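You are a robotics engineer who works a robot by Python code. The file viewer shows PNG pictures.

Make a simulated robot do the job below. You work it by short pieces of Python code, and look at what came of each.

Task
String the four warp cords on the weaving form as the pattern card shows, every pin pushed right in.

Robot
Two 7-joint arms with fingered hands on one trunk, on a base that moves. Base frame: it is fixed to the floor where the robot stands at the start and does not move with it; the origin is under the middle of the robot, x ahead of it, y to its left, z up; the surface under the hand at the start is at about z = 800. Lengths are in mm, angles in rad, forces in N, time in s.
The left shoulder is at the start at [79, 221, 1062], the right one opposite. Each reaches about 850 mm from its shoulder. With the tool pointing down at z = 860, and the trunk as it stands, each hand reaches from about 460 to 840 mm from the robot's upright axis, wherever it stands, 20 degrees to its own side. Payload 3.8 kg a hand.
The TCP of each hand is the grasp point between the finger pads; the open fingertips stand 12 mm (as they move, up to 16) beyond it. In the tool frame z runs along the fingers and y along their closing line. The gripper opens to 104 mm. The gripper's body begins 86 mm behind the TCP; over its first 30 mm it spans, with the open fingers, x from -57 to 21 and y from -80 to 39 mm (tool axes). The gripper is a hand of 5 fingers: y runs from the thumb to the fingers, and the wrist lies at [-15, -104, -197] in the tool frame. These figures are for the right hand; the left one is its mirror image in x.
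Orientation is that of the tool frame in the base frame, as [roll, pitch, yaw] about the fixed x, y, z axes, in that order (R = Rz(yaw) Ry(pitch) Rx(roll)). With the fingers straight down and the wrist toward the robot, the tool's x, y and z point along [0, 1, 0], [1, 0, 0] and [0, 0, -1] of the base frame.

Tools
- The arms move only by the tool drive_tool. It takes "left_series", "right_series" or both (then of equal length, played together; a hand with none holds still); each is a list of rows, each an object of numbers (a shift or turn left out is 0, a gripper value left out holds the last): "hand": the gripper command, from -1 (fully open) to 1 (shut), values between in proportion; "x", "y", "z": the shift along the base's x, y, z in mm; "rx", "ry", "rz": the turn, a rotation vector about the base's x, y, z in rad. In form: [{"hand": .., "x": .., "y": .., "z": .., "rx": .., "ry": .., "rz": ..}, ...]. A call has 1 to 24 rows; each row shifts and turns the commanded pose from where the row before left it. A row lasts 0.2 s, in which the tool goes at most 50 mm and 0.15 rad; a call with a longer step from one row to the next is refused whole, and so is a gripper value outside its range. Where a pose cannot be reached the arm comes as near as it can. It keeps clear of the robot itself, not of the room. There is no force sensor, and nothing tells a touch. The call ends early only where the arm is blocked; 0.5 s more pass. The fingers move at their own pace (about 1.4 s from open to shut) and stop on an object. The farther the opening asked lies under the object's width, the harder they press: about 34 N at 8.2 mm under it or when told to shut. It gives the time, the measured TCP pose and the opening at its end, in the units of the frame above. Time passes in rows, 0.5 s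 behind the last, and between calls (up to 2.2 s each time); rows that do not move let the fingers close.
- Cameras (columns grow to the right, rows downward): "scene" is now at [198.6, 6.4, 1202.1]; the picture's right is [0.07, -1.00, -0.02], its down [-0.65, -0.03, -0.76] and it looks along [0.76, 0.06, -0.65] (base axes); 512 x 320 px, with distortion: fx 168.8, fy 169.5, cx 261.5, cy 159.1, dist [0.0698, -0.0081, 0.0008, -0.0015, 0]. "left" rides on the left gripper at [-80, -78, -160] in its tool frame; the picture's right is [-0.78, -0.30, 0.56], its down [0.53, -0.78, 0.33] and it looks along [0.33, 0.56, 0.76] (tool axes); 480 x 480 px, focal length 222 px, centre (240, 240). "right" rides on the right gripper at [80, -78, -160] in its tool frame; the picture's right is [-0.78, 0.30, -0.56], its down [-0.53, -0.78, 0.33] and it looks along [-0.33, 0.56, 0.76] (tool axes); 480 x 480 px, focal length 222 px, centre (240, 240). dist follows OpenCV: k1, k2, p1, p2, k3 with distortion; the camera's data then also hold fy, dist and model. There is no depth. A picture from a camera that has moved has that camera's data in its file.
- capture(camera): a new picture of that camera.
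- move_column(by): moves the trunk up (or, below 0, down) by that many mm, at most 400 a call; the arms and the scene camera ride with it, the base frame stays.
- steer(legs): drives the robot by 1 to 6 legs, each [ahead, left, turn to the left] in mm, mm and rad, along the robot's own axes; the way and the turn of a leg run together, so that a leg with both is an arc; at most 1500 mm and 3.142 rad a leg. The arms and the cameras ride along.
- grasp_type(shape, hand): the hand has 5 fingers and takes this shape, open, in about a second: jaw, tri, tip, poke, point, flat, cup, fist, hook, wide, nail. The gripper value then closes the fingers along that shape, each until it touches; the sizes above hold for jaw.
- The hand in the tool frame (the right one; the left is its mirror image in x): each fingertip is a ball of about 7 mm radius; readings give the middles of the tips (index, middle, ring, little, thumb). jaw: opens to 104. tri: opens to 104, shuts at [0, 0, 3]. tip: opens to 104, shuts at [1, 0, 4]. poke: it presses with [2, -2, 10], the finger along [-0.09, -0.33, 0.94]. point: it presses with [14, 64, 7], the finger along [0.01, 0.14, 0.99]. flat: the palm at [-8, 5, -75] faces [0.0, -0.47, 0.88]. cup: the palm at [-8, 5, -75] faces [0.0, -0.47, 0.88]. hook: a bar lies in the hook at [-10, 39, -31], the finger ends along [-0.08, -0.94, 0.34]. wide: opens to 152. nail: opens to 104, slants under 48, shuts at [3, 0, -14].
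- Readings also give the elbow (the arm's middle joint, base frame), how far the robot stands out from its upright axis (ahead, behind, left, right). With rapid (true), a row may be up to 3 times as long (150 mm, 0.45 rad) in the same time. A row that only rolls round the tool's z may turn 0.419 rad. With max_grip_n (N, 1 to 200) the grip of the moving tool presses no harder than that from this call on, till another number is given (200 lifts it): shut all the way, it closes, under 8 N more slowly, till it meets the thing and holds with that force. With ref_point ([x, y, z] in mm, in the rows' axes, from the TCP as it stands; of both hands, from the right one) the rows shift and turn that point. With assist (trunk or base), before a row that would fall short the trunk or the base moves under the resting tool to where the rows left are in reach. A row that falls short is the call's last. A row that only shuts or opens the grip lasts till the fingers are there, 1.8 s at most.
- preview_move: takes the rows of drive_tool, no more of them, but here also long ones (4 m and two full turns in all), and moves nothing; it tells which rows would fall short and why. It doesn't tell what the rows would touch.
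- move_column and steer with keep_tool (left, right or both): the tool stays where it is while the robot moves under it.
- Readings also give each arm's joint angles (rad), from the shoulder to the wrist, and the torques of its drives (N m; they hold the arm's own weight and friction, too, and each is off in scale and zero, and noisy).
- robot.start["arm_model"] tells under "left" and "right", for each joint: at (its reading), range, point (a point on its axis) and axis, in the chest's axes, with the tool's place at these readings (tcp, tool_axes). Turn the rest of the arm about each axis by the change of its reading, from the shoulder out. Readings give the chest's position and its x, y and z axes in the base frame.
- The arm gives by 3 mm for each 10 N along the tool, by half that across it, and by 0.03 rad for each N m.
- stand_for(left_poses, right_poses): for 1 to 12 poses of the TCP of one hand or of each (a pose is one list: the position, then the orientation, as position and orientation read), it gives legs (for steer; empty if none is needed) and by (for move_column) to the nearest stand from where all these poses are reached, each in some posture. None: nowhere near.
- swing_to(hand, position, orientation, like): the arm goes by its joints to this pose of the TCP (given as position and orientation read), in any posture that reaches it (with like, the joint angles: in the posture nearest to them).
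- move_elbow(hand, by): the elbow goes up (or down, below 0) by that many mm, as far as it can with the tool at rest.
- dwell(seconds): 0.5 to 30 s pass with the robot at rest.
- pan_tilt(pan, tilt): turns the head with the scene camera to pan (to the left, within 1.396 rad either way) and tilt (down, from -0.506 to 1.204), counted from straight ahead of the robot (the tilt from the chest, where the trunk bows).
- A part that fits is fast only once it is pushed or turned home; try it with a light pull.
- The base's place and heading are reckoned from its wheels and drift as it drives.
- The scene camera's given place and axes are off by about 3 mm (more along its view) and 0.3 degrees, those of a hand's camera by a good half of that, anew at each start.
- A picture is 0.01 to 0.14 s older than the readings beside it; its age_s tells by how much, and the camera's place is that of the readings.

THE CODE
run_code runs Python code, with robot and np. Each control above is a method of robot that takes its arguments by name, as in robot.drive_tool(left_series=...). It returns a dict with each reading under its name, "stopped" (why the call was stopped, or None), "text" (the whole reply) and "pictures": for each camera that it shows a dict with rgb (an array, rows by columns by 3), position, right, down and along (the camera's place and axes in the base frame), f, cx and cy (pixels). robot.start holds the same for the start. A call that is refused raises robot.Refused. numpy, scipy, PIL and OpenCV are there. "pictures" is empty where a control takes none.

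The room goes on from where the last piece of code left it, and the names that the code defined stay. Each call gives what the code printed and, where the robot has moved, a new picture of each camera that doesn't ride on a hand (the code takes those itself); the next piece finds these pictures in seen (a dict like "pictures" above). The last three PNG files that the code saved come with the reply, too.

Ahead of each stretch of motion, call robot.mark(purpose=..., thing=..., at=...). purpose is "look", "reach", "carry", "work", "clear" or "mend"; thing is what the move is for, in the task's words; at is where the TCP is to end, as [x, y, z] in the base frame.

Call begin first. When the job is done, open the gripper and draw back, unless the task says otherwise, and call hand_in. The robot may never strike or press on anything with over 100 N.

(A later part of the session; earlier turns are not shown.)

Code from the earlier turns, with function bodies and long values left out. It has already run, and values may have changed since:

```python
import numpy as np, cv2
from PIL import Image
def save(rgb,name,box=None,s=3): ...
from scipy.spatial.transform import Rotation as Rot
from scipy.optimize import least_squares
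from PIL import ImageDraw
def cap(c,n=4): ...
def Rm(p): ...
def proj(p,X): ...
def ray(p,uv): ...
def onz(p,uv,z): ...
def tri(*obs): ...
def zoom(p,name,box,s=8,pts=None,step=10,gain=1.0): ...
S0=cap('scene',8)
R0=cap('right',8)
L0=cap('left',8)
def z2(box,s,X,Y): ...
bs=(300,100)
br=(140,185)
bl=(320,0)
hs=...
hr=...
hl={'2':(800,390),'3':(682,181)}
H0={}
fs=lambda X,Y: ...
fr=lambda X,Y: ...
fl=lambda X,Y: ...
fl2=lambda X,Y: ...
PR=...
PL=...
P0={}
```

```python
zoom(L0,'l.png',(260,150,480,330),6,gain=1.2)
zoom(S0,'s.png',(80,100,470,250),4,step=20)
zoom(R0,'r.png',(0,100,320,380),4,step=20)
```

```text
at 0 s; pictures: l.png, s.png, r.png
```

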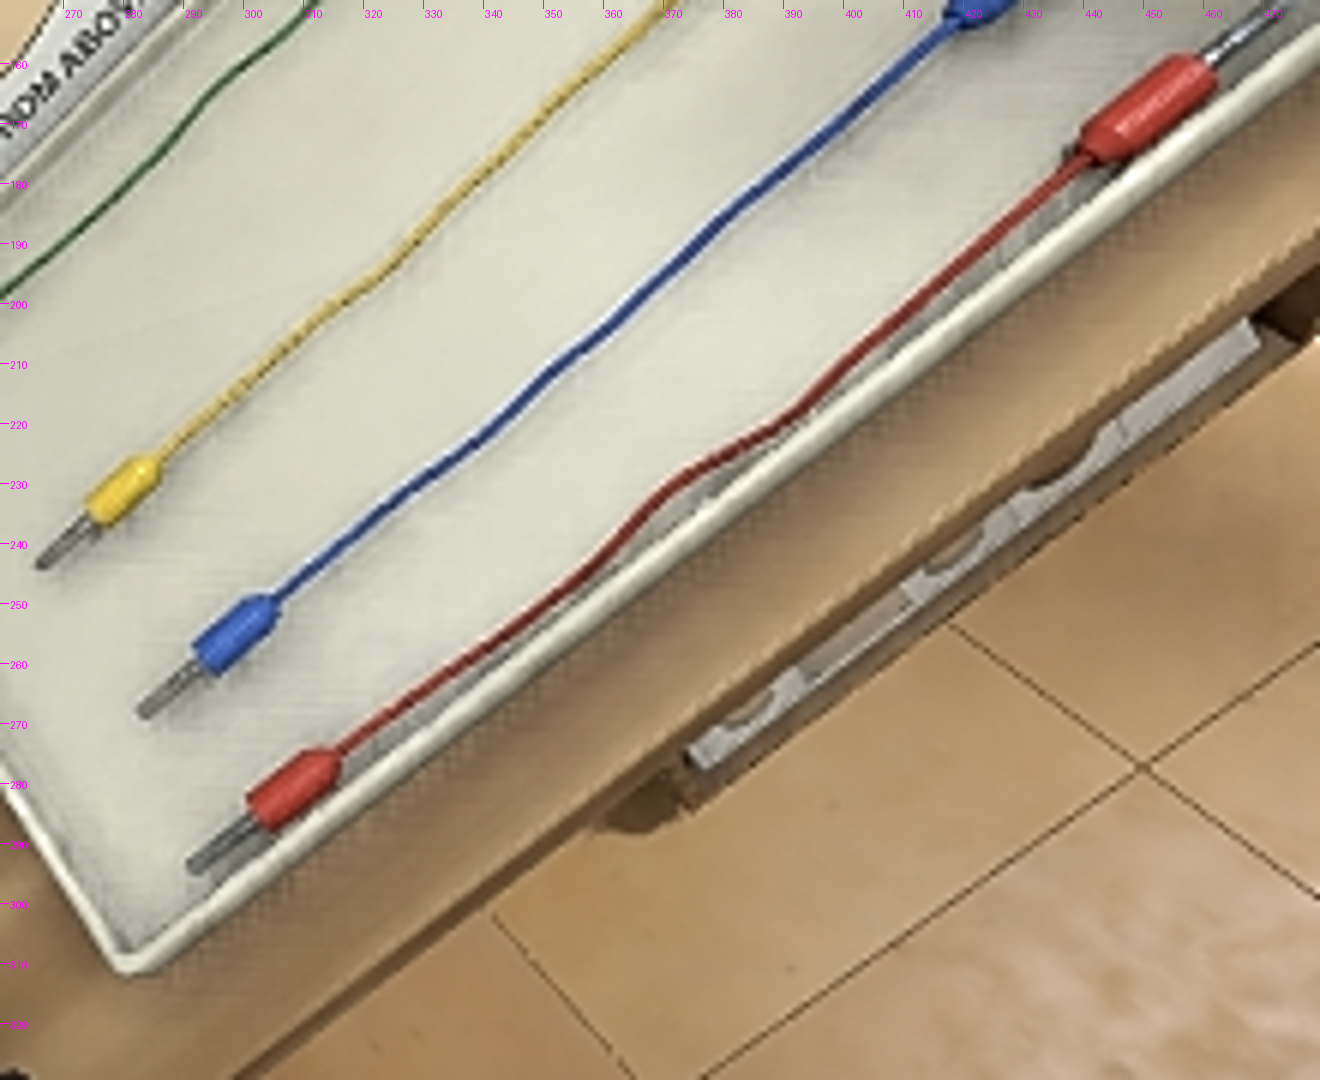

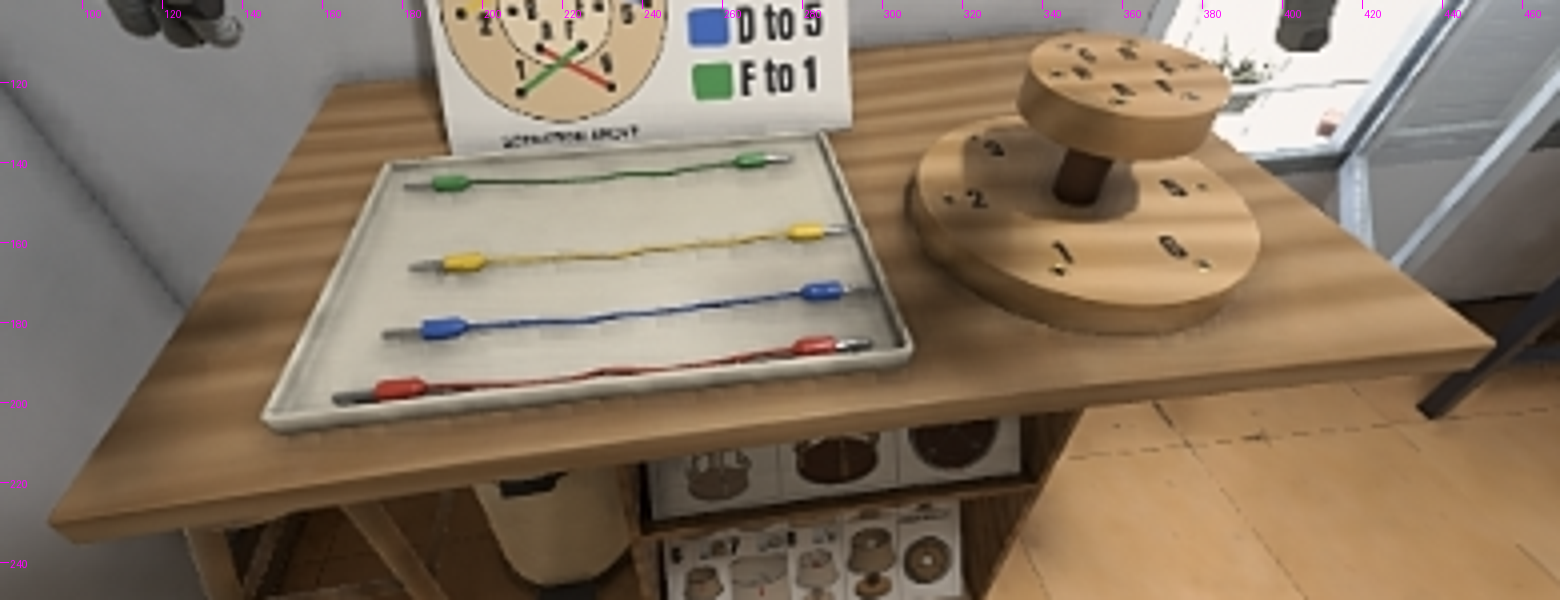

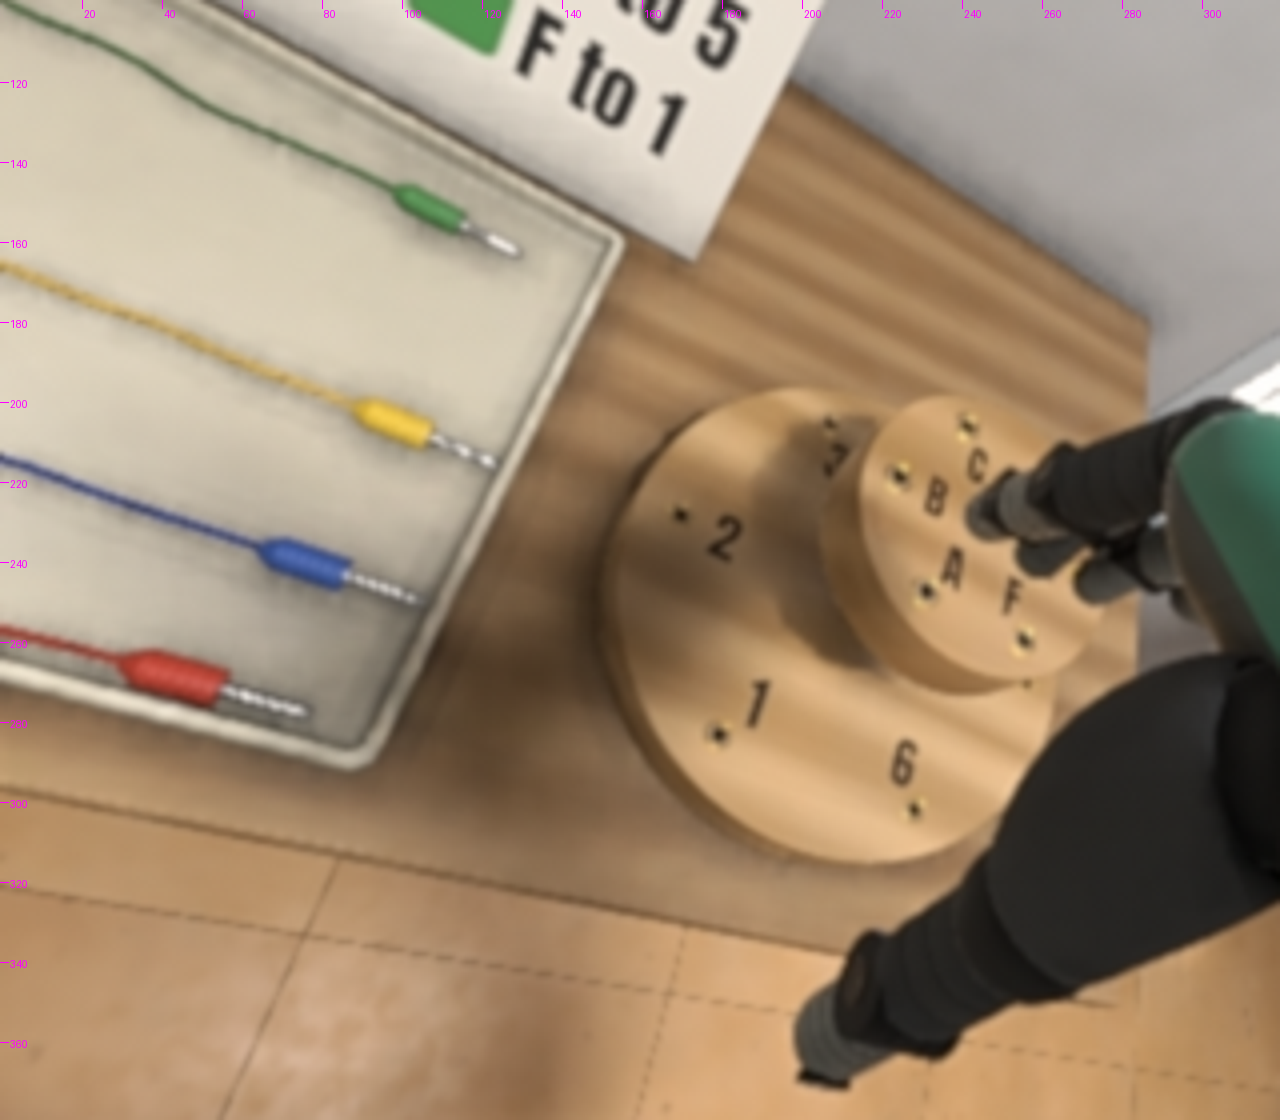

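```python
def mosaic(ims,name,cols=2):
    w=max(i.width for i in ims);h=max(i.height for i in ims)
    M=Image.new('RGB',(w*cols,h*((len(ims)+cols-1)//cols)))
    for k,i in enumerate(ims):M.paste(i,((k%cols)*w,(k//cols)*h))
    M.save(name)
L0=cap('left',16)
ims=[]
for k in ['rL','rR','bL','bR','yL','yR']:
    u,v=proj(L0,P0[k][1])
    ims.append(zoom(L0,None,(u-22,v-16,u+22,v+16),14,gain=1.3))
mosaic(ims,'l.png')
def corr(p,x):
    q=dict(p);R=Rm(p)@Rot.from_rotvec(x[3:6]).as_matrix()
    q['position']=p['position']+Rm(p)@x[:3];q['right'],q['down'],q['along']=R.T
    return q
obs=[]
for k in hs:obs.append(('S',k,z2(bs,12,*hs[k])))
for k in hr:obs.append(('R',k,z2(br,8,*hr[k])))
for k in hl:obs.append(('L',k,z2(bl,6,*hl[k])))
free={}
for c in 'gybr':
    for i,(s_,r_,l_) in enumerate(PR[c]):
        k=c+'R%d'%i;free[k]=P0[c+'R'][i];obs+=[('S',k,fs(*s_)),('R',k,fr(*r_)),('L',k,fl(*l_))]
    for i,(s_,l_) in enumerate(PL[c]):
        k=c+'L%d'%i;free[k]=P0[c+'L'][i];obs+=[('S',k,fs(*s_)),('L',k,fl2(*l_))]
extra={'tFR':[('S',fs(1338,456)),('R',fr(632,1120))],'tBR':[('S',fs(1165,25)),('R',fr(1085,208)),('L',fl(205,533))],'tFL':[('S',fs(50,596)),('L',fl2(528,968))],
'cBR':[('S',z2((80,100),4,852,129)),('R',z2((0,100),4,694,263)),('L',fl(247,462))],'TBR':[('S',z2(bs,12,610,88)),('R',z2((0,100),4,1148,322))]}
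cams={'S':S0,'R':R0,'L':L0}
for k,o in extra.items():
    free[k]=tri(*[(cams[c],uv) for c,uv in o])[0];obs+=[(c,k,uv) for c,uv in o]
def holes(f):
    cx,cy,th,rt,rl,zt,zl=f;H={}
    for i in range(6):
        a=th+np.radians(150-60*i)
        H['ABCDEF'[i]]=np.array([cx+rt*np.cos(a),cy+rt*np.sin(a),zt]);H['123456'[i]]=np.array([cx+rl*np.cos(a),cy+rl*np.sin(a),zl])
    return H
keys=list(free)
def unpack(x):
    C={c:corr(cams[c],x[6*i:6*i+6]) for i,c in enumerate('SRL')}
    P=holes(x[18:25]);P.update({k:x[25+3*i:28+3*i] for i,k in enumerate(keys)})
    return C,P
def res(x):
    C,P=unpack(x);r=[]
    for c,k,uv in obs:r+=list((proj(C[c],P[k])-uv)/(0.25 if len(k)==1 else 0.5))
    r+=list(x[:6]/[2,2,3,.004,.004,.004])+list(x[6:12]/[1.5,1.5,2,.003,.003,.003])+list(x[12:18]/[1.5,1.5,2,.003,.003,.003])
    zs=np.array([P[c+s+'1'][2]+P[c+s+'2'][2] for c in 'gybr' for s in 'LR'])/2;r+=list((zs-zs.mean())/0.7)
    zs=np.array([P[k][2] for k in ('tFR','tBR','tFL')]);r+=list((zs-zs.mean())/0.5)
    return np.array(r)
x0=np.concatenate([np.zeros(18),[688,-252,0.12,49,108,956,840]]+[free[k] for k in keys])
sol=least_squares(res,x0,x_scale='jac');C,P=unpack(sol.x)
np.set_printoptions(suppress=True,precision=3,linewidth=160)
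print(sol.cost,sol.x[:18].reshape(3,6),sol.x[18:25])
for k in P:print(k,P[k].round(1))
for uv in [(50,522),(1495,344),(335,86)]:print(onz(C['S'],z2((80,100),4,*uv),802))
```

```text
34.39734673711735 [[ 0.926  0.311  2.798 -0.001 -0.001 -0.001]
 [-0.538 -0.633  1.49  -0.001 -0.001 -0.002]
 [-0.374  0.535 -3.02   0.003  0.001  0.001]] [ 691.316 -252.813    0.127   49.737  107.583  953.64   839.633]
A [ 645.4 -233.6  953.6]
1 [ 592.1 -211.2  839.6]
B [ 685.  -203.5  953.6]
2 [ 677.7 -146.1  839.6]
C [ 730.9 -222.7  953.6]
3 [ 776.9 -187.7  839.6]
D [ 737.2 -272.   953.6]
4 [ 790.5 -294.4  839.6]
E [ 697.6 -302.2  953.6]
5 [ 704.9 -359.5  839.6]
F [ 651.7 -282.9  953.6]
6 [ 605.7 -317.9  839.6]
gR0 [764.9 -13.8 820.8]
gR1 [759.   13.2 822.2]
gR2 [755.5  44.5 818.7]
gL0 [705.5 356.  814.7]
gL1 [704.6 326.7 819.6]
gL2 [708.1 291.8 821.7]
yR0 [658.6 -66.4 820.7]
yR1 [652.9 -39.2 822.5]
yR2 [649.1  -7.7 818.9]
yL0 [591.9 301.  819.6]
yL1 [596.5 272.4 821.2]
yL2 [601.8 240.6 820.3]
bR0 [586.9 -79.1 820.4]
bR1 [582.3 -50.5 822. ]
bR2 [577.9 -19.3 819.4]
bL0 [520.6 289.9 818.4]
bL1 [524.4 261.5 821.3]
bL2 [531.2 229.8 820.1]
rR0 [530.8 -70.7 819.5]
rR1 [525.2 -43.6 822.1]
rR2 [520.9 -12.1 819.4]
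rL0 [466.6 297.2 818.7]
rL1 [470.4 268.5 821.3]
rL2 [475.6 237.2 820.3]
tFR [523.6 -95.5 822.4]
tBR [810.4 -43.5 822.3]
tFL [447.2 328.7 822.3]
cBR [842.1 -78.5 807.9]
TBR [1095.7 -392.1  809.1]
[386.508 426.724 802.   ]
[ 574.417 -507.291  802.   ]
[917.764 535.335 802.   ]
at 0 s; pictures: l.png
```

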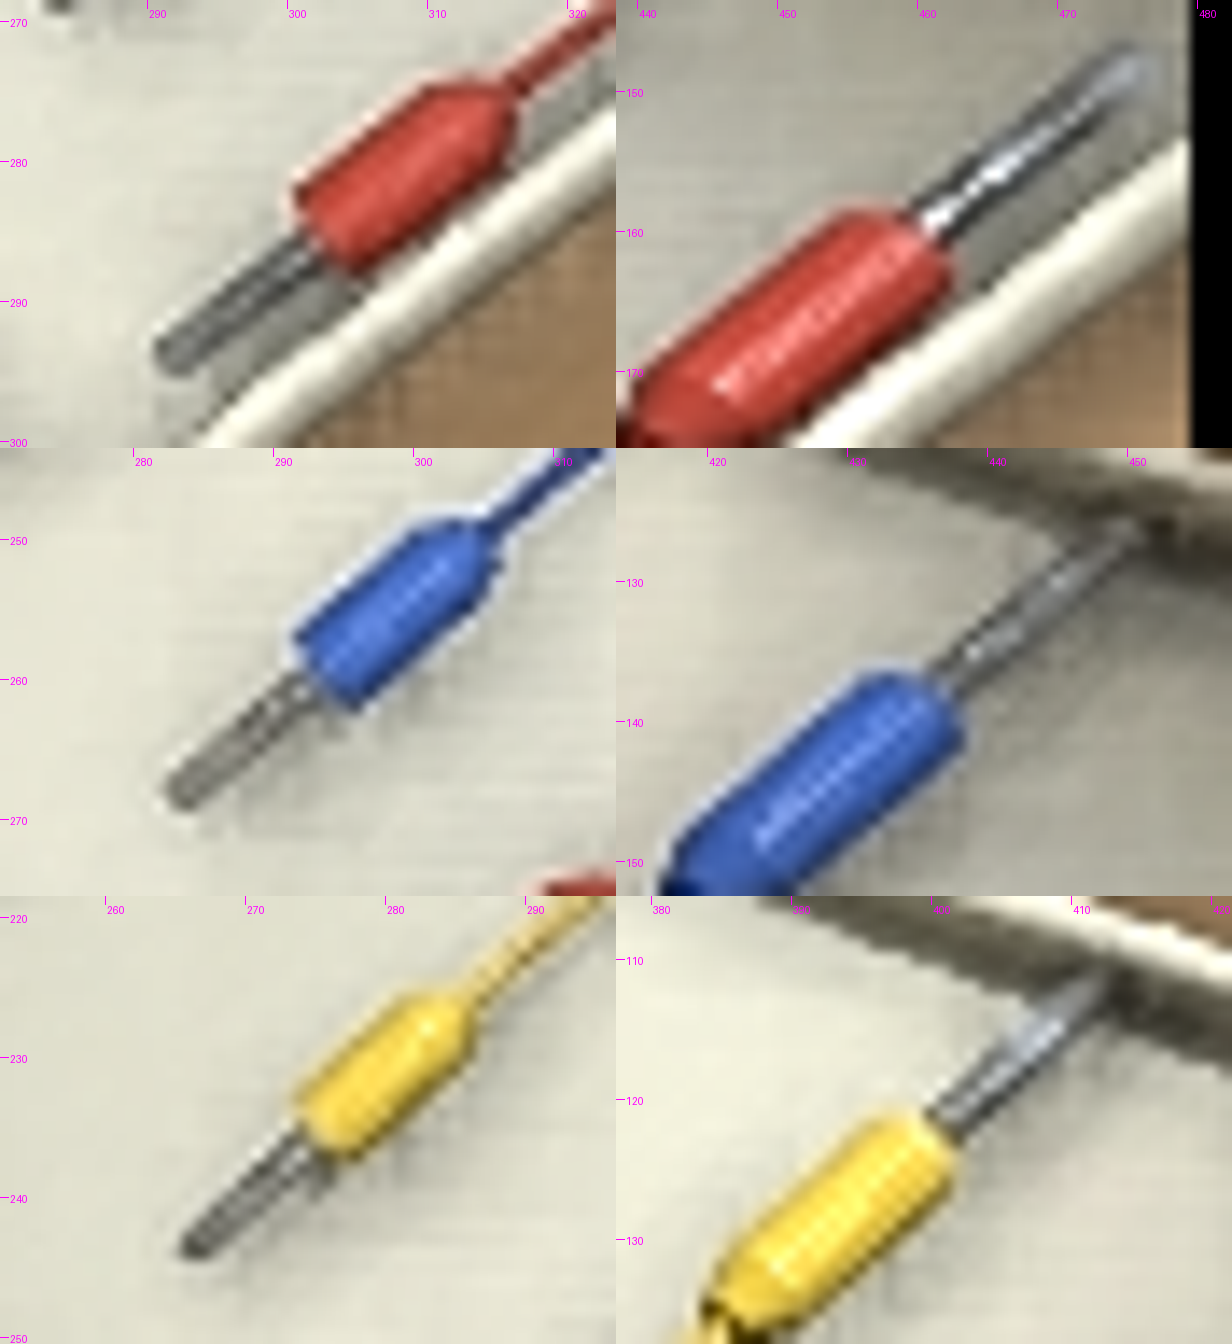

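```python
AM=robot.start['arm_model']
def rotm(ax,a):
    x,y,z=ax;c,s=np.cos(a),np.sin(a);t=1-c
    return np.array([[t*x*x+c,t*x*y-s*z,t*x*z+s*y],[t*x*y+s*z,t*y*y+c,t*y*z-s*x],[t*x*z-s*y,t*y*z+s*x,t*z*z+c]])
MOD={}
for h in AM:
    m=AM[h];ax=np.array(m['axis']);ax/=np.linalg.norm(ax,axis=1)[:,None]
    u,s,vt=np.linalg.svd(np.array(m['tool_axes']).T)
    MOD[h]=dict(at=np.array(m['at']),rng=np.array(m['range']),pt=np.array(m['point']),ax=ax,tcp=np.array(m['tcp']),R=u@vt)
def fk(h,q):
    m=MOD[h];R=np.eye(3);t=np.zeros(3);pts=[];axs=[]
    for i in range(7):
        p=R@m['pt'][i]+t;a=R@m['ax'][i];pts.append(p);axs.append(a)
        Q=rotm(a,q[i]-m['at'][i]);R=Q@R;t=Q@(t-p)+p
    return R@m['tcp']+t,R@m['R'],np.array(pts),np.array(axs)
def ik(h,pc,Rc,q0,it=60):
    m=MOD[h];q=np.array(q0,float);lo,hi=m['rng'].T;mid=(lo+hi)/2;half=(hi-lo)/2
    for k in range(it):
        p,R,pts,axs=fk(h,q)
        e=np.concatenate([(pc-p)/300,Rot.from_matrix(Rc@R.T).as_rotvec()])
        J=np.vstack([np.cross(axs,p-pts).T/300,axs.T])
        Ji=J.T@np.linalg.inv(J@J.T+1e-3*np.eye(6))
        g=-((q-mid)/half)**5*0.5*(k<it-10)
        dq=Ji@e+(np.eye(7)-Ji@J)@g
        n=np.abs(dq).max()
        if n>0.4:dq*=0.4/n
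        q=np.clip(q+dq,lo,hi)
    return q,np.linalg.norm(e),np.minimum(q-lo,hi-q).min()
CH0=(np.array(robot.start['chest position']),np.array(robot.start['chest axes']).T)
def chest(bx,by,th,dz=0):
    Q=Rot.from_euler('z',th).as_matrix();return Q@CH0[0]+[bx,by,dz],Q@CH0[1]
def reach(h,p,R,ch,q0=None):
    pc=ch[1].T@(np.array(p)-ch[0]);Rc=ch[1].T@R
    return ik(h,pc,Rc,MOD[h]['at'] if q0 is None else q0)
def toolR(h,d,ydir,a):
    # d: pin direction (to tip), ydir: closing line, a: lean of fingers toward the tip
    d=np.array(d,float);d/=np.linalg.norm(d);y=np.array(ydir,float);y-=d*(y@d);y/=np.linalg.norm(y)
    sg=-1 if h=='right' else 1
    x0=sg*d;z0=np.cross(x0,y)
    z=z0*np.cos(a)+d*np.sin(a);x=np.cross(y,z)
    return np.array([x,y,z]).T
def hv(a):return np.array([np.cos(a),np.sin(a),0])
H=holes(sol.x[18:25]);PIN={}
for k in P0:
    d=P[k+'0']-P[k+'2'];d[2]=0;d/=np.linalg.norm(d);g=P[k+'1']-d*14;g[2]=820;PIN[k]=(g,d)
    print(k,g.round(1),np.degrees(np.arctan2(d[1],d[0])).round(1))
for a in (30,45):
  for base in [(0,0,0),(100,0,0),(100,-60,0.0),(130,-60,-0.2),(130,0,0.17),(150,-100,0.17)]:
    ch=chest(*base);out=[]
    for k,(g,d) in PIN.items():
        h='right' if k[1]=='R' else 'left'
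        q,e,mg=reach(h,g,toolR(h,d,[1,0,0],np.radians(a)),ch);out.append('%s %s'%(k,'%.2f'%mg if e<0.01 else 'X%.2f'%e))
    print(a,base,out)
    out=[]
    for h,ks in (('left','A2D1'),('right','6C5F')):
        for k in ks:
            s=''
            for yw in (-60,-40,-20,0,20,40,60):
                q,e,mg=reach(h,H[k]+[0,0,15],toolR(h,[0,0,-1],hv(np.radians(yw)),np.radians(a)),ch);s+=(str(min(9,int(mg*10))) if e<0.01 else '.')
            out.append(k+':'+s)
    print('    ',out)
```

```text
gR [756.8  27.  820. ] -80.9
gL [705.2 312.7 820. ] 92.3
yR [650.7 -25.4 820. ] -80.8
yL [598.8 258.6 820. ] 99.4
bR [580.3 -36.7 820. ] -81.4
bL [526.8 247.7 820. ] 100.0
rR [522.8 -29.8 820. ] -80.4
rL [472.5 254.7 820. ] 98.5
30 (0, 0, 0) ['gR X0.14', 'gL 0.65', 'yR 0.51', 'yL 0.39', 'bR 0.54', 'bL 0.29', 'rR 0.52', 'rL 0.23']
     ['A:..3431.', '2:..46431', 'D:....0..', '1:.255320', '6:.440...', 'C:1481...', '5:.71....', 'F:1572...']
30 (100, 0, 0) ['gR 0.33', 'gL 0.52', 'yR 0.53', 'yL 0.27', 'bR 0.47', 'bL 0.10', 'rR 0.37', 'rL X0.14']
     ['A:.45531.', '2:.466531', 'D:..2320.', '1:356532.', '6:.11....', 'C:13640..', '5:.63....', 'F:02430..']
30 (100, -60, 0.0) ['gR 0.09', 'gL 0.61', 'yR 0.40', 'yL 0.32', 'bR 0.42', 'bL 0.07', 'rR 0.36', 'rL X0.21']
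     ['A:2576420', '2:.677542', 'D:..45320', '1:4675431', '6:..3....', 'C:12551..', '5:.450...', 'F:01351..']
30 (130, -60, -0.2) ['gR X0.41', 'gL 0.44', 'yR 0.17', 'yL 0.06', 'bR 0.21', 'bL X0.34', 'rR 0.16', 'rL X1.19']
     ['A:6853320', '2:5864333', 'D:.677531', '1:7642231', '6:.132...', 'C:22651..', '5:.350...', 'F:11351..']
30 (130, 0, 0.17) ['gR 0.55', 'gL 0.52', 'yR 0.43', 'yL 0.30', 'bR 0.29', 'bL 0.14', 'rR 0.17', 'rL X0.09']
     ['A:.24320.', '2:.355420', 'D:..010..', '1:135421.', '6:.01....', 'C:11411..', '5:.40....', 'F:.021...']
30 (150, -100, 0.17) ['gR 0.31', 'gL 0.64', 'yR 0.42', 'yL 0.28', 'bR 0.39', 'bL 0.03', 'rR 0.32', 'rL X0.29']
     ['A:256542.', '2:3576442', 'D:.14431.', '1:4664331', '6:..00...', 'C:002430.', '5:.04....', 'F:..02.0.']
45 (0, 0, 0) ['gR X0.45', 'gL 0.54', 'yR 0.34', 'yL 0.26', 'bR 0.42', 'bL 0.17', 'rR 0.39', 'rL 0.11']
     ['A:..3331.', '2:..45431', 'D:.......', '1:.35531.', '6:1470...', 'C:4692...', '5:273....', 'F:4682...']
45 (100, 0, 0) ['gR 0.15', 'gL 0.36', 'yR 0.40', 'yL 0.14', 'bR 0.35', 'bL 0.09', 'rR 0.32', 'rL 0.01']
     ['A:145431.', '2:2576531', 'D:..121..', '1:356531.', '6:013....', 'C:44640..', '5:155....', 'F:12440..']
45 (100, -60, 0.0) ['gR X0.33', 'gL 0.46', 'yR 0.23', 'yL 0.15', 'bR 0.23', 'bL 0.03', 'rR 0.17', 'rL X0.06']
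     ['A:356652.', '2:4687641', 'D:..4432.', '1:5765420', '6:0021...', 'C:44661..', '5:1461...', 'F:11351..']
45 (130, -60, -0.2) ['gR X0.46', 'gL 0.44', 'yR 0.01', 'yL 0.09', 'bR 0.03', 'bL X0.13', 'rR X0.02', 'rL X0.55']
     ['A:78543..', '2:6854332', 'D:3677520', '1:8532220', '6:0123...', 'C:55661..', '5:1371...', 'F:22361..']
45 (130, 0, 0.17) ['gR 0.44', 'gL 0.36', 'yR 0.34', 'yL 0.20', 'bR 0.31', 'bL 0.19', 'rR 0.31', 'rL 0.05']
     ['A:.23310.', '2:.355420', 'D:...0...', '1:244420.', '6:.02....', 'C:22441..', '5:133....', 'F:.022...']
45 (150, -100, 0.17) ['gR 0.13', 'gL 0.49', 'yR 0.28', 'yL 0.18', 'bR 0.23', 'bL 0.06', 'rR 0.14', 'rL X0.17']
     ['A:356641.', '2:4676541', 'D:.13431.', '1:5654320', '6:...1...', 'C:112430.', '5:0130...', 'F:..0200.']
at 0 s; pictures: none, as the robot has not moved
```

```python
robot.mark(purpose='reach',thing='red warp cord, right pin',at=[523,-30,822])
r=robot.grasp_type(shape='tip',hand='right');print(r['text'])
R1=cap('right');S1=cap('scene')
zoom(R1,'r.png',(150,150,400,400),4,step=20)
zoom(S1,'s.png',(340,0,512,130),6,step=20)
```

```text
time_s: 0.9
left_position: [417.0, 255.1, 1073.1]
left_orientation: [3.141, 0.001, 1.569]
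left_gripper_width: 103.8
left_shape: jaw
left_fingertips: [[-6.3, 58.2, 3.3], [11.3, 59.1, 4.0], [27.9, 60.4, 0.5], [43.1, 57.2, -19.6], [-0.5, -59.1, 1.9]]
left_joint angles: [1.405, 1.098, -0.321, 2.272, 1.393, -2.011, 0.859]
left_joint torques: [9.08, 3.44, 4.55, -0.87, -0.44, 0.62, -0.07]
left_elbow: [221.5, 477.9, 1029.1]
right_position: [538.9, -198.3, 1076.8]
right_orientation: [-3.14, 0.0, 1.57]
right_gripper_width: 103.1
right_shape: tip
right_fingertips: [[-0.1, 57.7, 2.5], [-9.2, -4.6, -42.2], [-25.1, -8.2, -50.6], [-36.9, -8.3, -55.9], [1.2, -59.4, 2.2]]
right_joint angles: [1.763, 0.857, -0.853, 1.887, -1.951, 1.834, -2.325]
right_joint torques: [12.21, -0.04, 6.64, -0.88, -0.62, -0.5, 0.1]
right_elbow: [288.6, -427.1, 1069.7]
trunk travel left (down, up): [-150.0, 306.0]
robot x, y, heading: [-1.2, -2.5, -0.004]
stands out: [606.0, 316.0, 556.0, 506.0]
chest position: [40.2, -0.4, 1072.1]
chest axes: [[0.97, 0.0, -0.243], [0.0, 1.0, 0.0], [0.243, 0.0, 0.97]]
head pan, tilt: [0.07, 0.464]
at 1 s; pictures: scene, r.png, s.png
```

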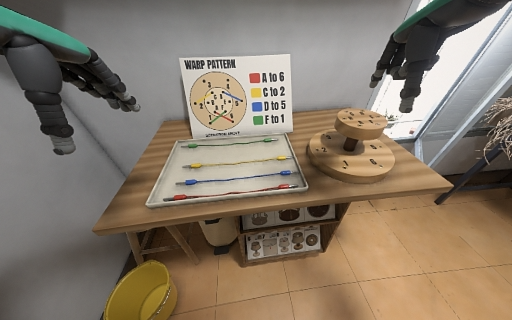

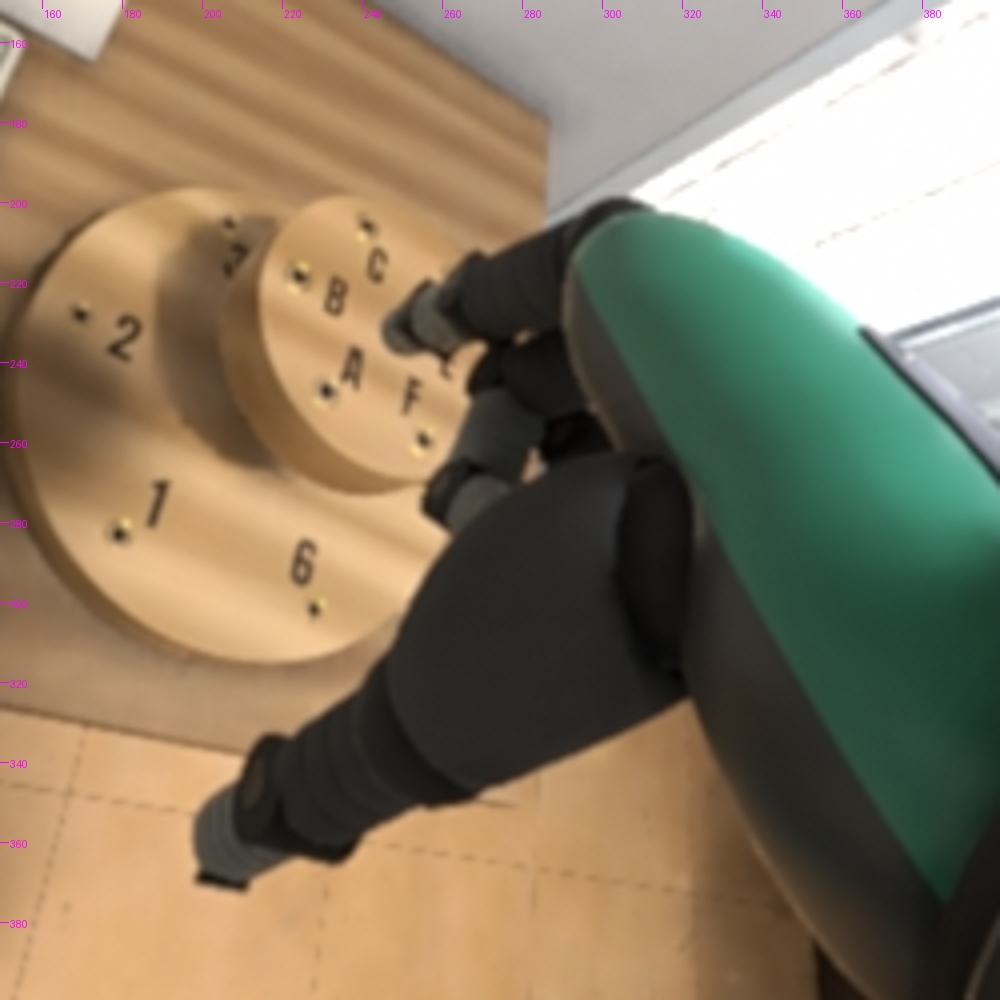

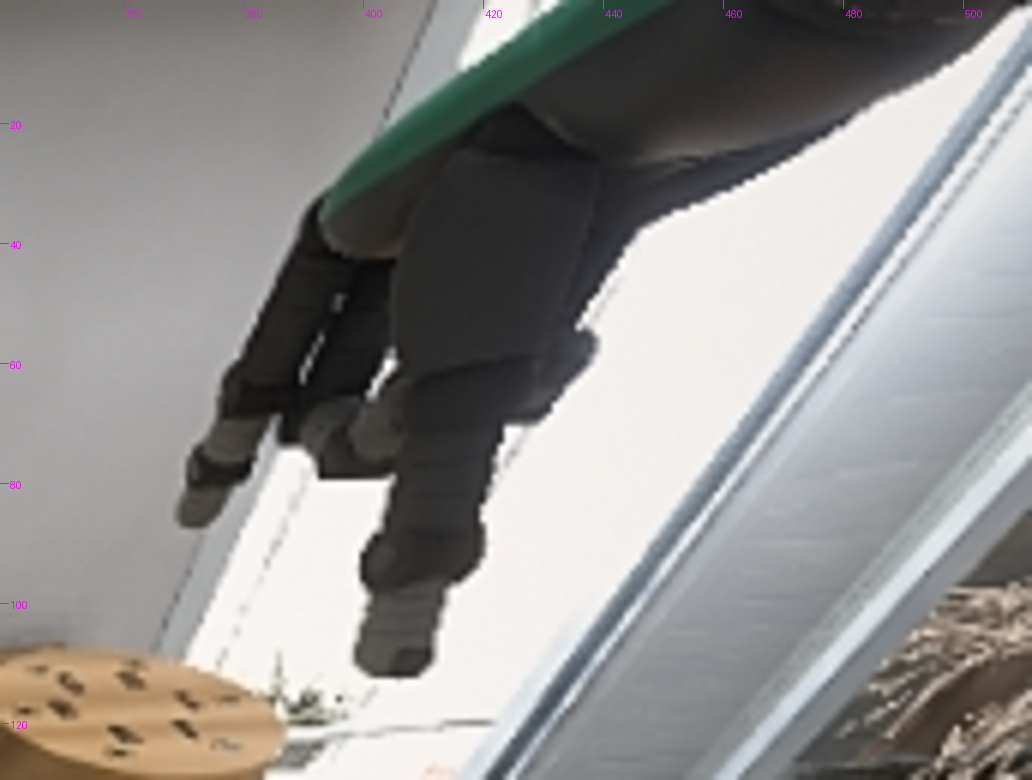

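```python
from scipy.interpolate import PchipInterpolator
from scipy.spatial.transform import Slerp
ST=dict(r)
def pose(h,s=None):
    s=s or ST;return np.array(s[h+'_position'],float),Rot.from_euler('xyz',s[h+'_orientation']).as_matrix()
CMD={h:pose(h) for h in ('left','right')};GR={'left':-1.0,'right':-1.0}
def gw(w):return float(np.clip(1-2*w/104,-1,1))
def curve(h,wps):
    ps=[CMD[h][0]]+[np.array(w[0],float) for w in wps];Rs=[CMD[h][1]]
    for w in wps:Rs.append(w[1] if w[1] is not None else Rs[-1])
    s=[0]
    for i in range(len(wps)):s.append(s[-1]+max(np.linalg.norm(ps[i+1]-ps[i])/50,Rot.from_matrix(Rs[i+1]@Rs[i].T).magnitude()/0.15,1e-3))
    return np.array(s),PchipInterpolator(s,np.array(ps)),Slerp(s,Rot.from_matrix(np.array(Rs)))
def plan(left=None,right=None,n=None,gl=None,gr=None,speed=0.75):
    W={h:w for h,w in (('left',left),('right',right)) if w is not None};G={'left':gl,'right':gr}
    cs={h:curve(h,w) for h,w in W.items()}
    if n is None:n=int(np.ceil(max(c[0][-1] for c in cs.values())/speed))+1
    n=min(n,24)
    while True:
        v=np.ones(n)
        if n>=4:v[0]=v[-1]=0.5
        if n>=8:v[0]=v[-1]=0.35;v[1]=v[-2]=0.75
        u=np.concatenate([[0],np.cumsum(v)/v.sum()]);out={};end={};ok=True
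        for h,(s,fp,fR) in cs.items():
            t=np.clip(u*s[-1],0,s[-1]);p=fp(t);R=fR(t);rows=[]
            for i in range(n):
                d=p[i+1]-p[i];w=(R[i+1]*R[i].inv()).as_rotvec()
                if np.linalg.norm(d)>49.5 or np.linalg.norm(w)>0.149:ok=False
                row=dict(x=float(d[0]),y=float(d[1]),z=float(d[2]),rx=float(w[0]),ry=float(w[1]),rz=float(w[2]))
                if G[h] is not None:row['hand']=float(GR[h]+(G[h]-GR[h])*min(1,(i+1)/max(1,0.7*n)))
                rows.append(row)
            out[h+'_series']=rows;end[h]=(p[-1],R[-1].as_matrix())
        if ok:return out,end,G
        n+=1
        if n>24:raise Exception('too long')
def show(r):
    print('t',r['time_s'],'stopped',r['stopped'])
    for h in ('left','right'):
        p,R=pose(h,r)
        print(h,p,'err',(p-CMD[h][0]).round(1),Rot.from_matrix(R@CMD[h][1].T).as_rotvec().round(3),'w',r[h+'_gripper_width'],'idx',r[h+'_fingertips'][0],'th',r[h+'_fingertips'][4],'q',r[h+'_joint angles'],'tq',r[h+'_joint torques'])
    print('chest',r['chest position'],'base',r['robot x, y, heading'])
def go(left=None,right=None,n=None,gl=None,gr=None,speed=0.75,pv=False,quiet=False,**kw):
    global ST
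    out,end,G=plan(left,right,n,gl,gr,speed)
    if pv:
        print(len(list(out.values())[0]),'rows',robot.preview_move(**out)['text']);return
    r=robot.drive_tool(**out,**kw);ST=r
    for h in end:
        CMD[h]=end[h]
        if G[h] is not None:GR[h]=G[h]
    if r['stopped']:print(r['text'])
    if not quiet:show(r)
    return r
VIEWS={}
def snap(tag,cs=('scene','left','right'),n=4):
    for c in cs:
        p=cap(c,n);p['cam']=c;p['state']={k:v for k,v in ST.items() if k not in('pictures',)};VIEWS[tag+c[0].upper()]=p
for t,p,c in (('0S',S0,'scene'),('0R',R0,'right'),('0L',L0,'left')):
    p['cam']=c;p['state']={k:v for k,v in robot.start.items() if k!='pictures'};VIEWS[t]=p
A=np.radians(40)
g,d=PIN['rR'];Rp=toolR('right',d,[1,0,0],A);print(Rp)
tgt=g+Rp[:,1]*10+[0,0,45]-Rp[:,2]*3
go(right=[(tgt,Rp)],gr=gw(30),pv=True)
q,e,mg=reach('right',tgt,Rp,CH0);print(q,e,mg,(CH0[1]@fk('right',q)[2].T).T+CH0[0])
```

```text
[[-0.128  0.986  0.108]
 [ 0.755  0.167 -0.634]
 [-0.643  0.    -0.766]]
9 rows every row is in reach
right fingertips at the last pose, as now bent (base frame): [[589.0, -18.0, 865.0], [524.0, -7.0, 905.0], [521.0, -14.0, 922.0], [521.0, -19.0, 933.0], [474.0, -37.0, 865.0]]
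[ 2.235  0.091 -2.055  1.755 -1.994  1.585 -1.885] 8.30335927601092e-16 0.42231792109779653 [[  78.661 -152.5   1062.571]
 [  78.661 -221.5   1062.571]
 [ 158.404 -229.408 1098.072]
 [ 352.091 -221.799 1169.323]
 [ 389.588 -126.969 1130.703]
 [ 410.055   69.944 1028.034]
 [ 447.441   47.635  994.367]]
at 1 s; pictures: scene
```

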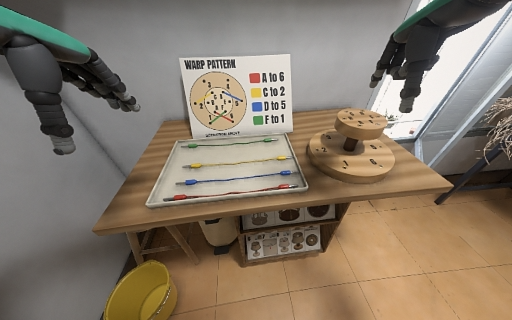

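```python
p0,R0m=CMD['right'];Rh=Slerp([0,1],Rot.from_matrix([R0m,Rp]))(0.5).as_matrix()
r=go(right=[((p0+tgt)/2+[0,0,20],Rh)],gr=gw(55));snap('1')
r=go(right=[(tgt,Rp)],gr=gw(30));snap('2')
zoom(VIEWS['1R'],'a.png',(0,0,480,480),2,step=40)
zoom(VIEWS['2R'],'r.png',(0,0,480,480),2,step=40)
zoom(VIEWS['2L'],'l.png',(0,0,480,480),2,step=40)
```

```text
t 2.5 stopped None
left [ 417.1  254.6 1073.1] err [ 0.1 -0.5  0. ] [0. 0. 0.] w 103.8 idx [-6.3, 58.2, 3.3] th [-0.5, -59.1, 1.9] q [1.401, 1.098, -0.321, 2.272, 1.391, -2.007, 0.859] tq [9.25, 2.94, 4.5, -1.08, -0.45, 0.62, -0.07]
right [ 534.9 -112.8  992.2] err [-0.7 -0.5  0.2] [ 0.004 -0.    -0.001] w 42.1 idx [0.7, 24.1, 3.1] th [1.2, -27.4, 1.8] q [1.932, 0.641, -1.344, 1.963, -2.126, 1.826, -2.173] tq [13.55, -0.55, 7.14, -1.5, -0.91, -0.02, 0.07]
chest [39.8, -0.3, 1072.1] base [-1.2, -2.5, -0.004]
t 4.5 stopped None
left [ 417.2  254.8 1073. ] err [ 0.2 -0.3 -0.1] [0. 0. 0.] w 103.8 idx [-6.3, 58.2, 3.3] th [-0.5, -59.1, 1.9] q [1.391, 1.101, -0.321, 2.276, 1.389, -2.002, 0.857] tq [9.17, 3.0, 4.59, -1.15, -0.43, 0.56, -0.08]
right [532.1 -26.6 866.8] err [-0.3 -0.3 -0.5] [-0.003  0.004 -0.   ] w 28.3 idx [-0.6, 21.9, 4.1] th [0.2, -22.8, 3.2] q [1.995, 0.182, -1.845, 1.758, -2.222, 1.778, -1.995] tq [14.14, 1.13, 7.46, -1.43, -0.98, 0.37, 0.15]
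chest [39.7, -0.3, 1075.2] base [-1.2, -2.5, -0.004]
at 5 s; pictures: scene, a.png, r.png, l.png
```

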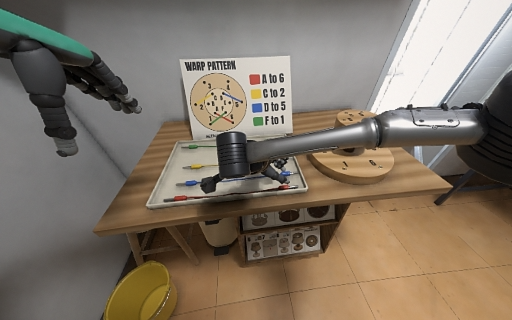

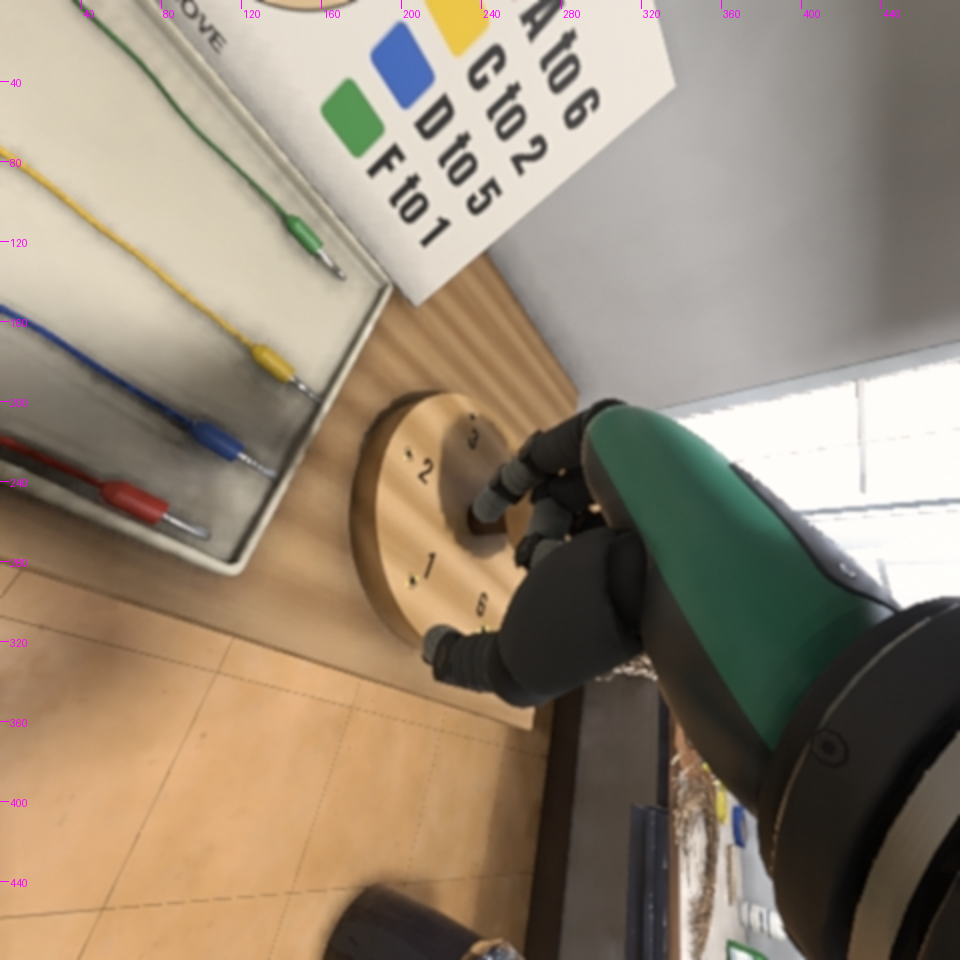

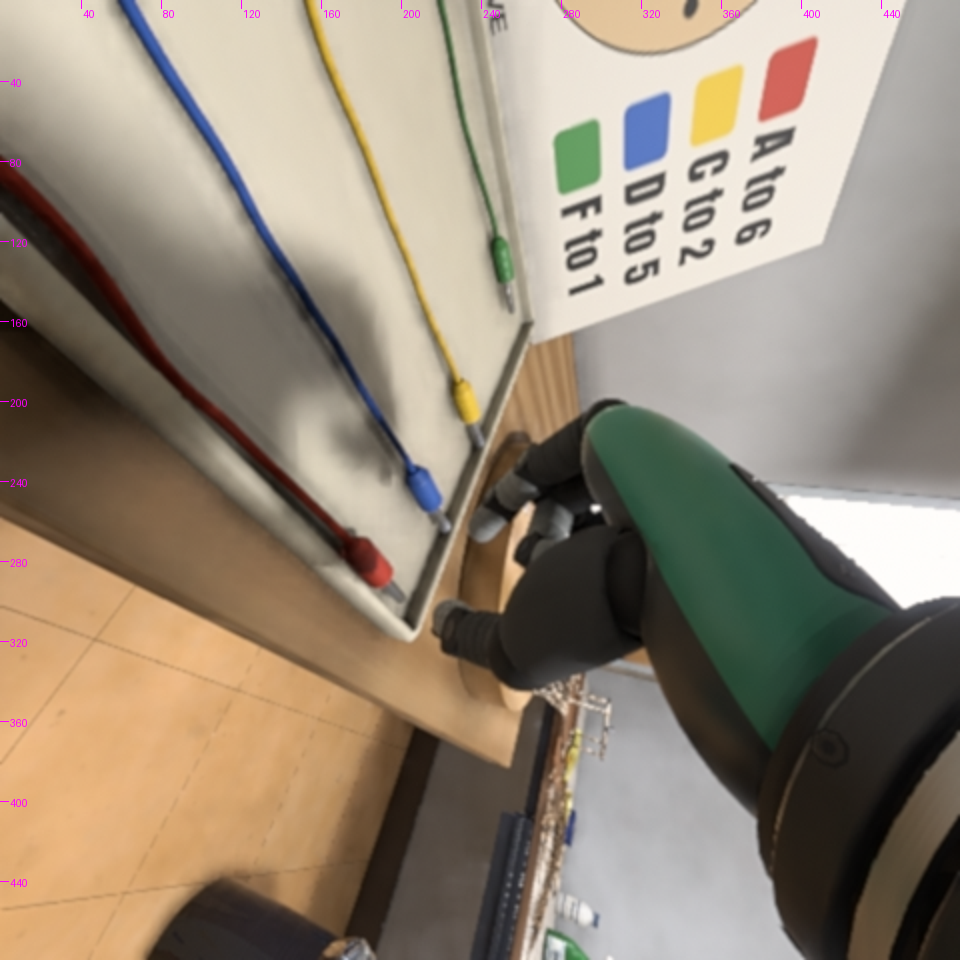

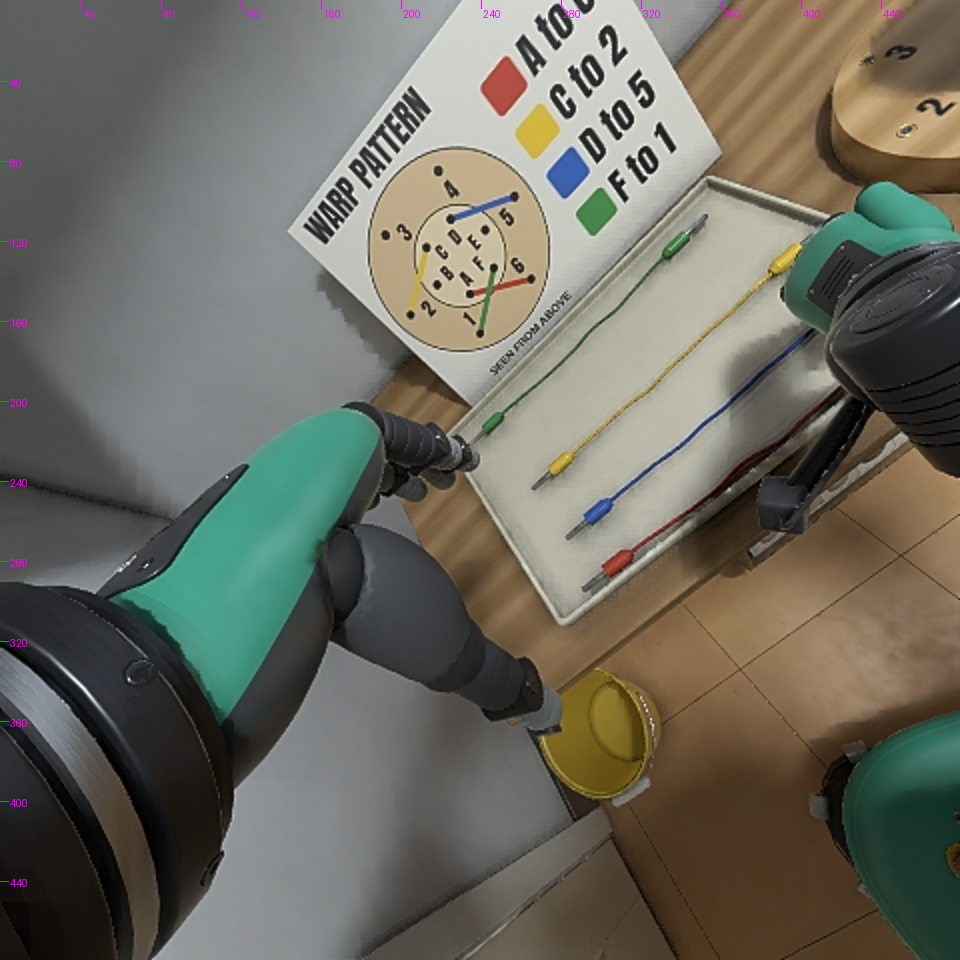

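```python
XC={'scene':sol.x[:6].copy(),'right':sol.x[6:12].copy(),'left':sol.x[12:18].copy()}
def V(t):return corr(VIEWS[t],XC[VIEWS[t]['cam']])
pts=np.array([P[k] for k in P])
zoom(VIEWS['1R'],'a.png',(40,95,260,330),5,pts=proj(V('1R'),pts))
zoom(VIEWS['2R'],'r.png',(145,225,265,335),10,pts=proj(V('2R'),pts),gain=1.3)
zoom(VIEWS['2R'],'b.png',(195,105,285,235),8,pts=proj(V('2R'),pts),gain=1.1)
```

```text
at 5 s; pictures: a.png, r.png, b.png
```

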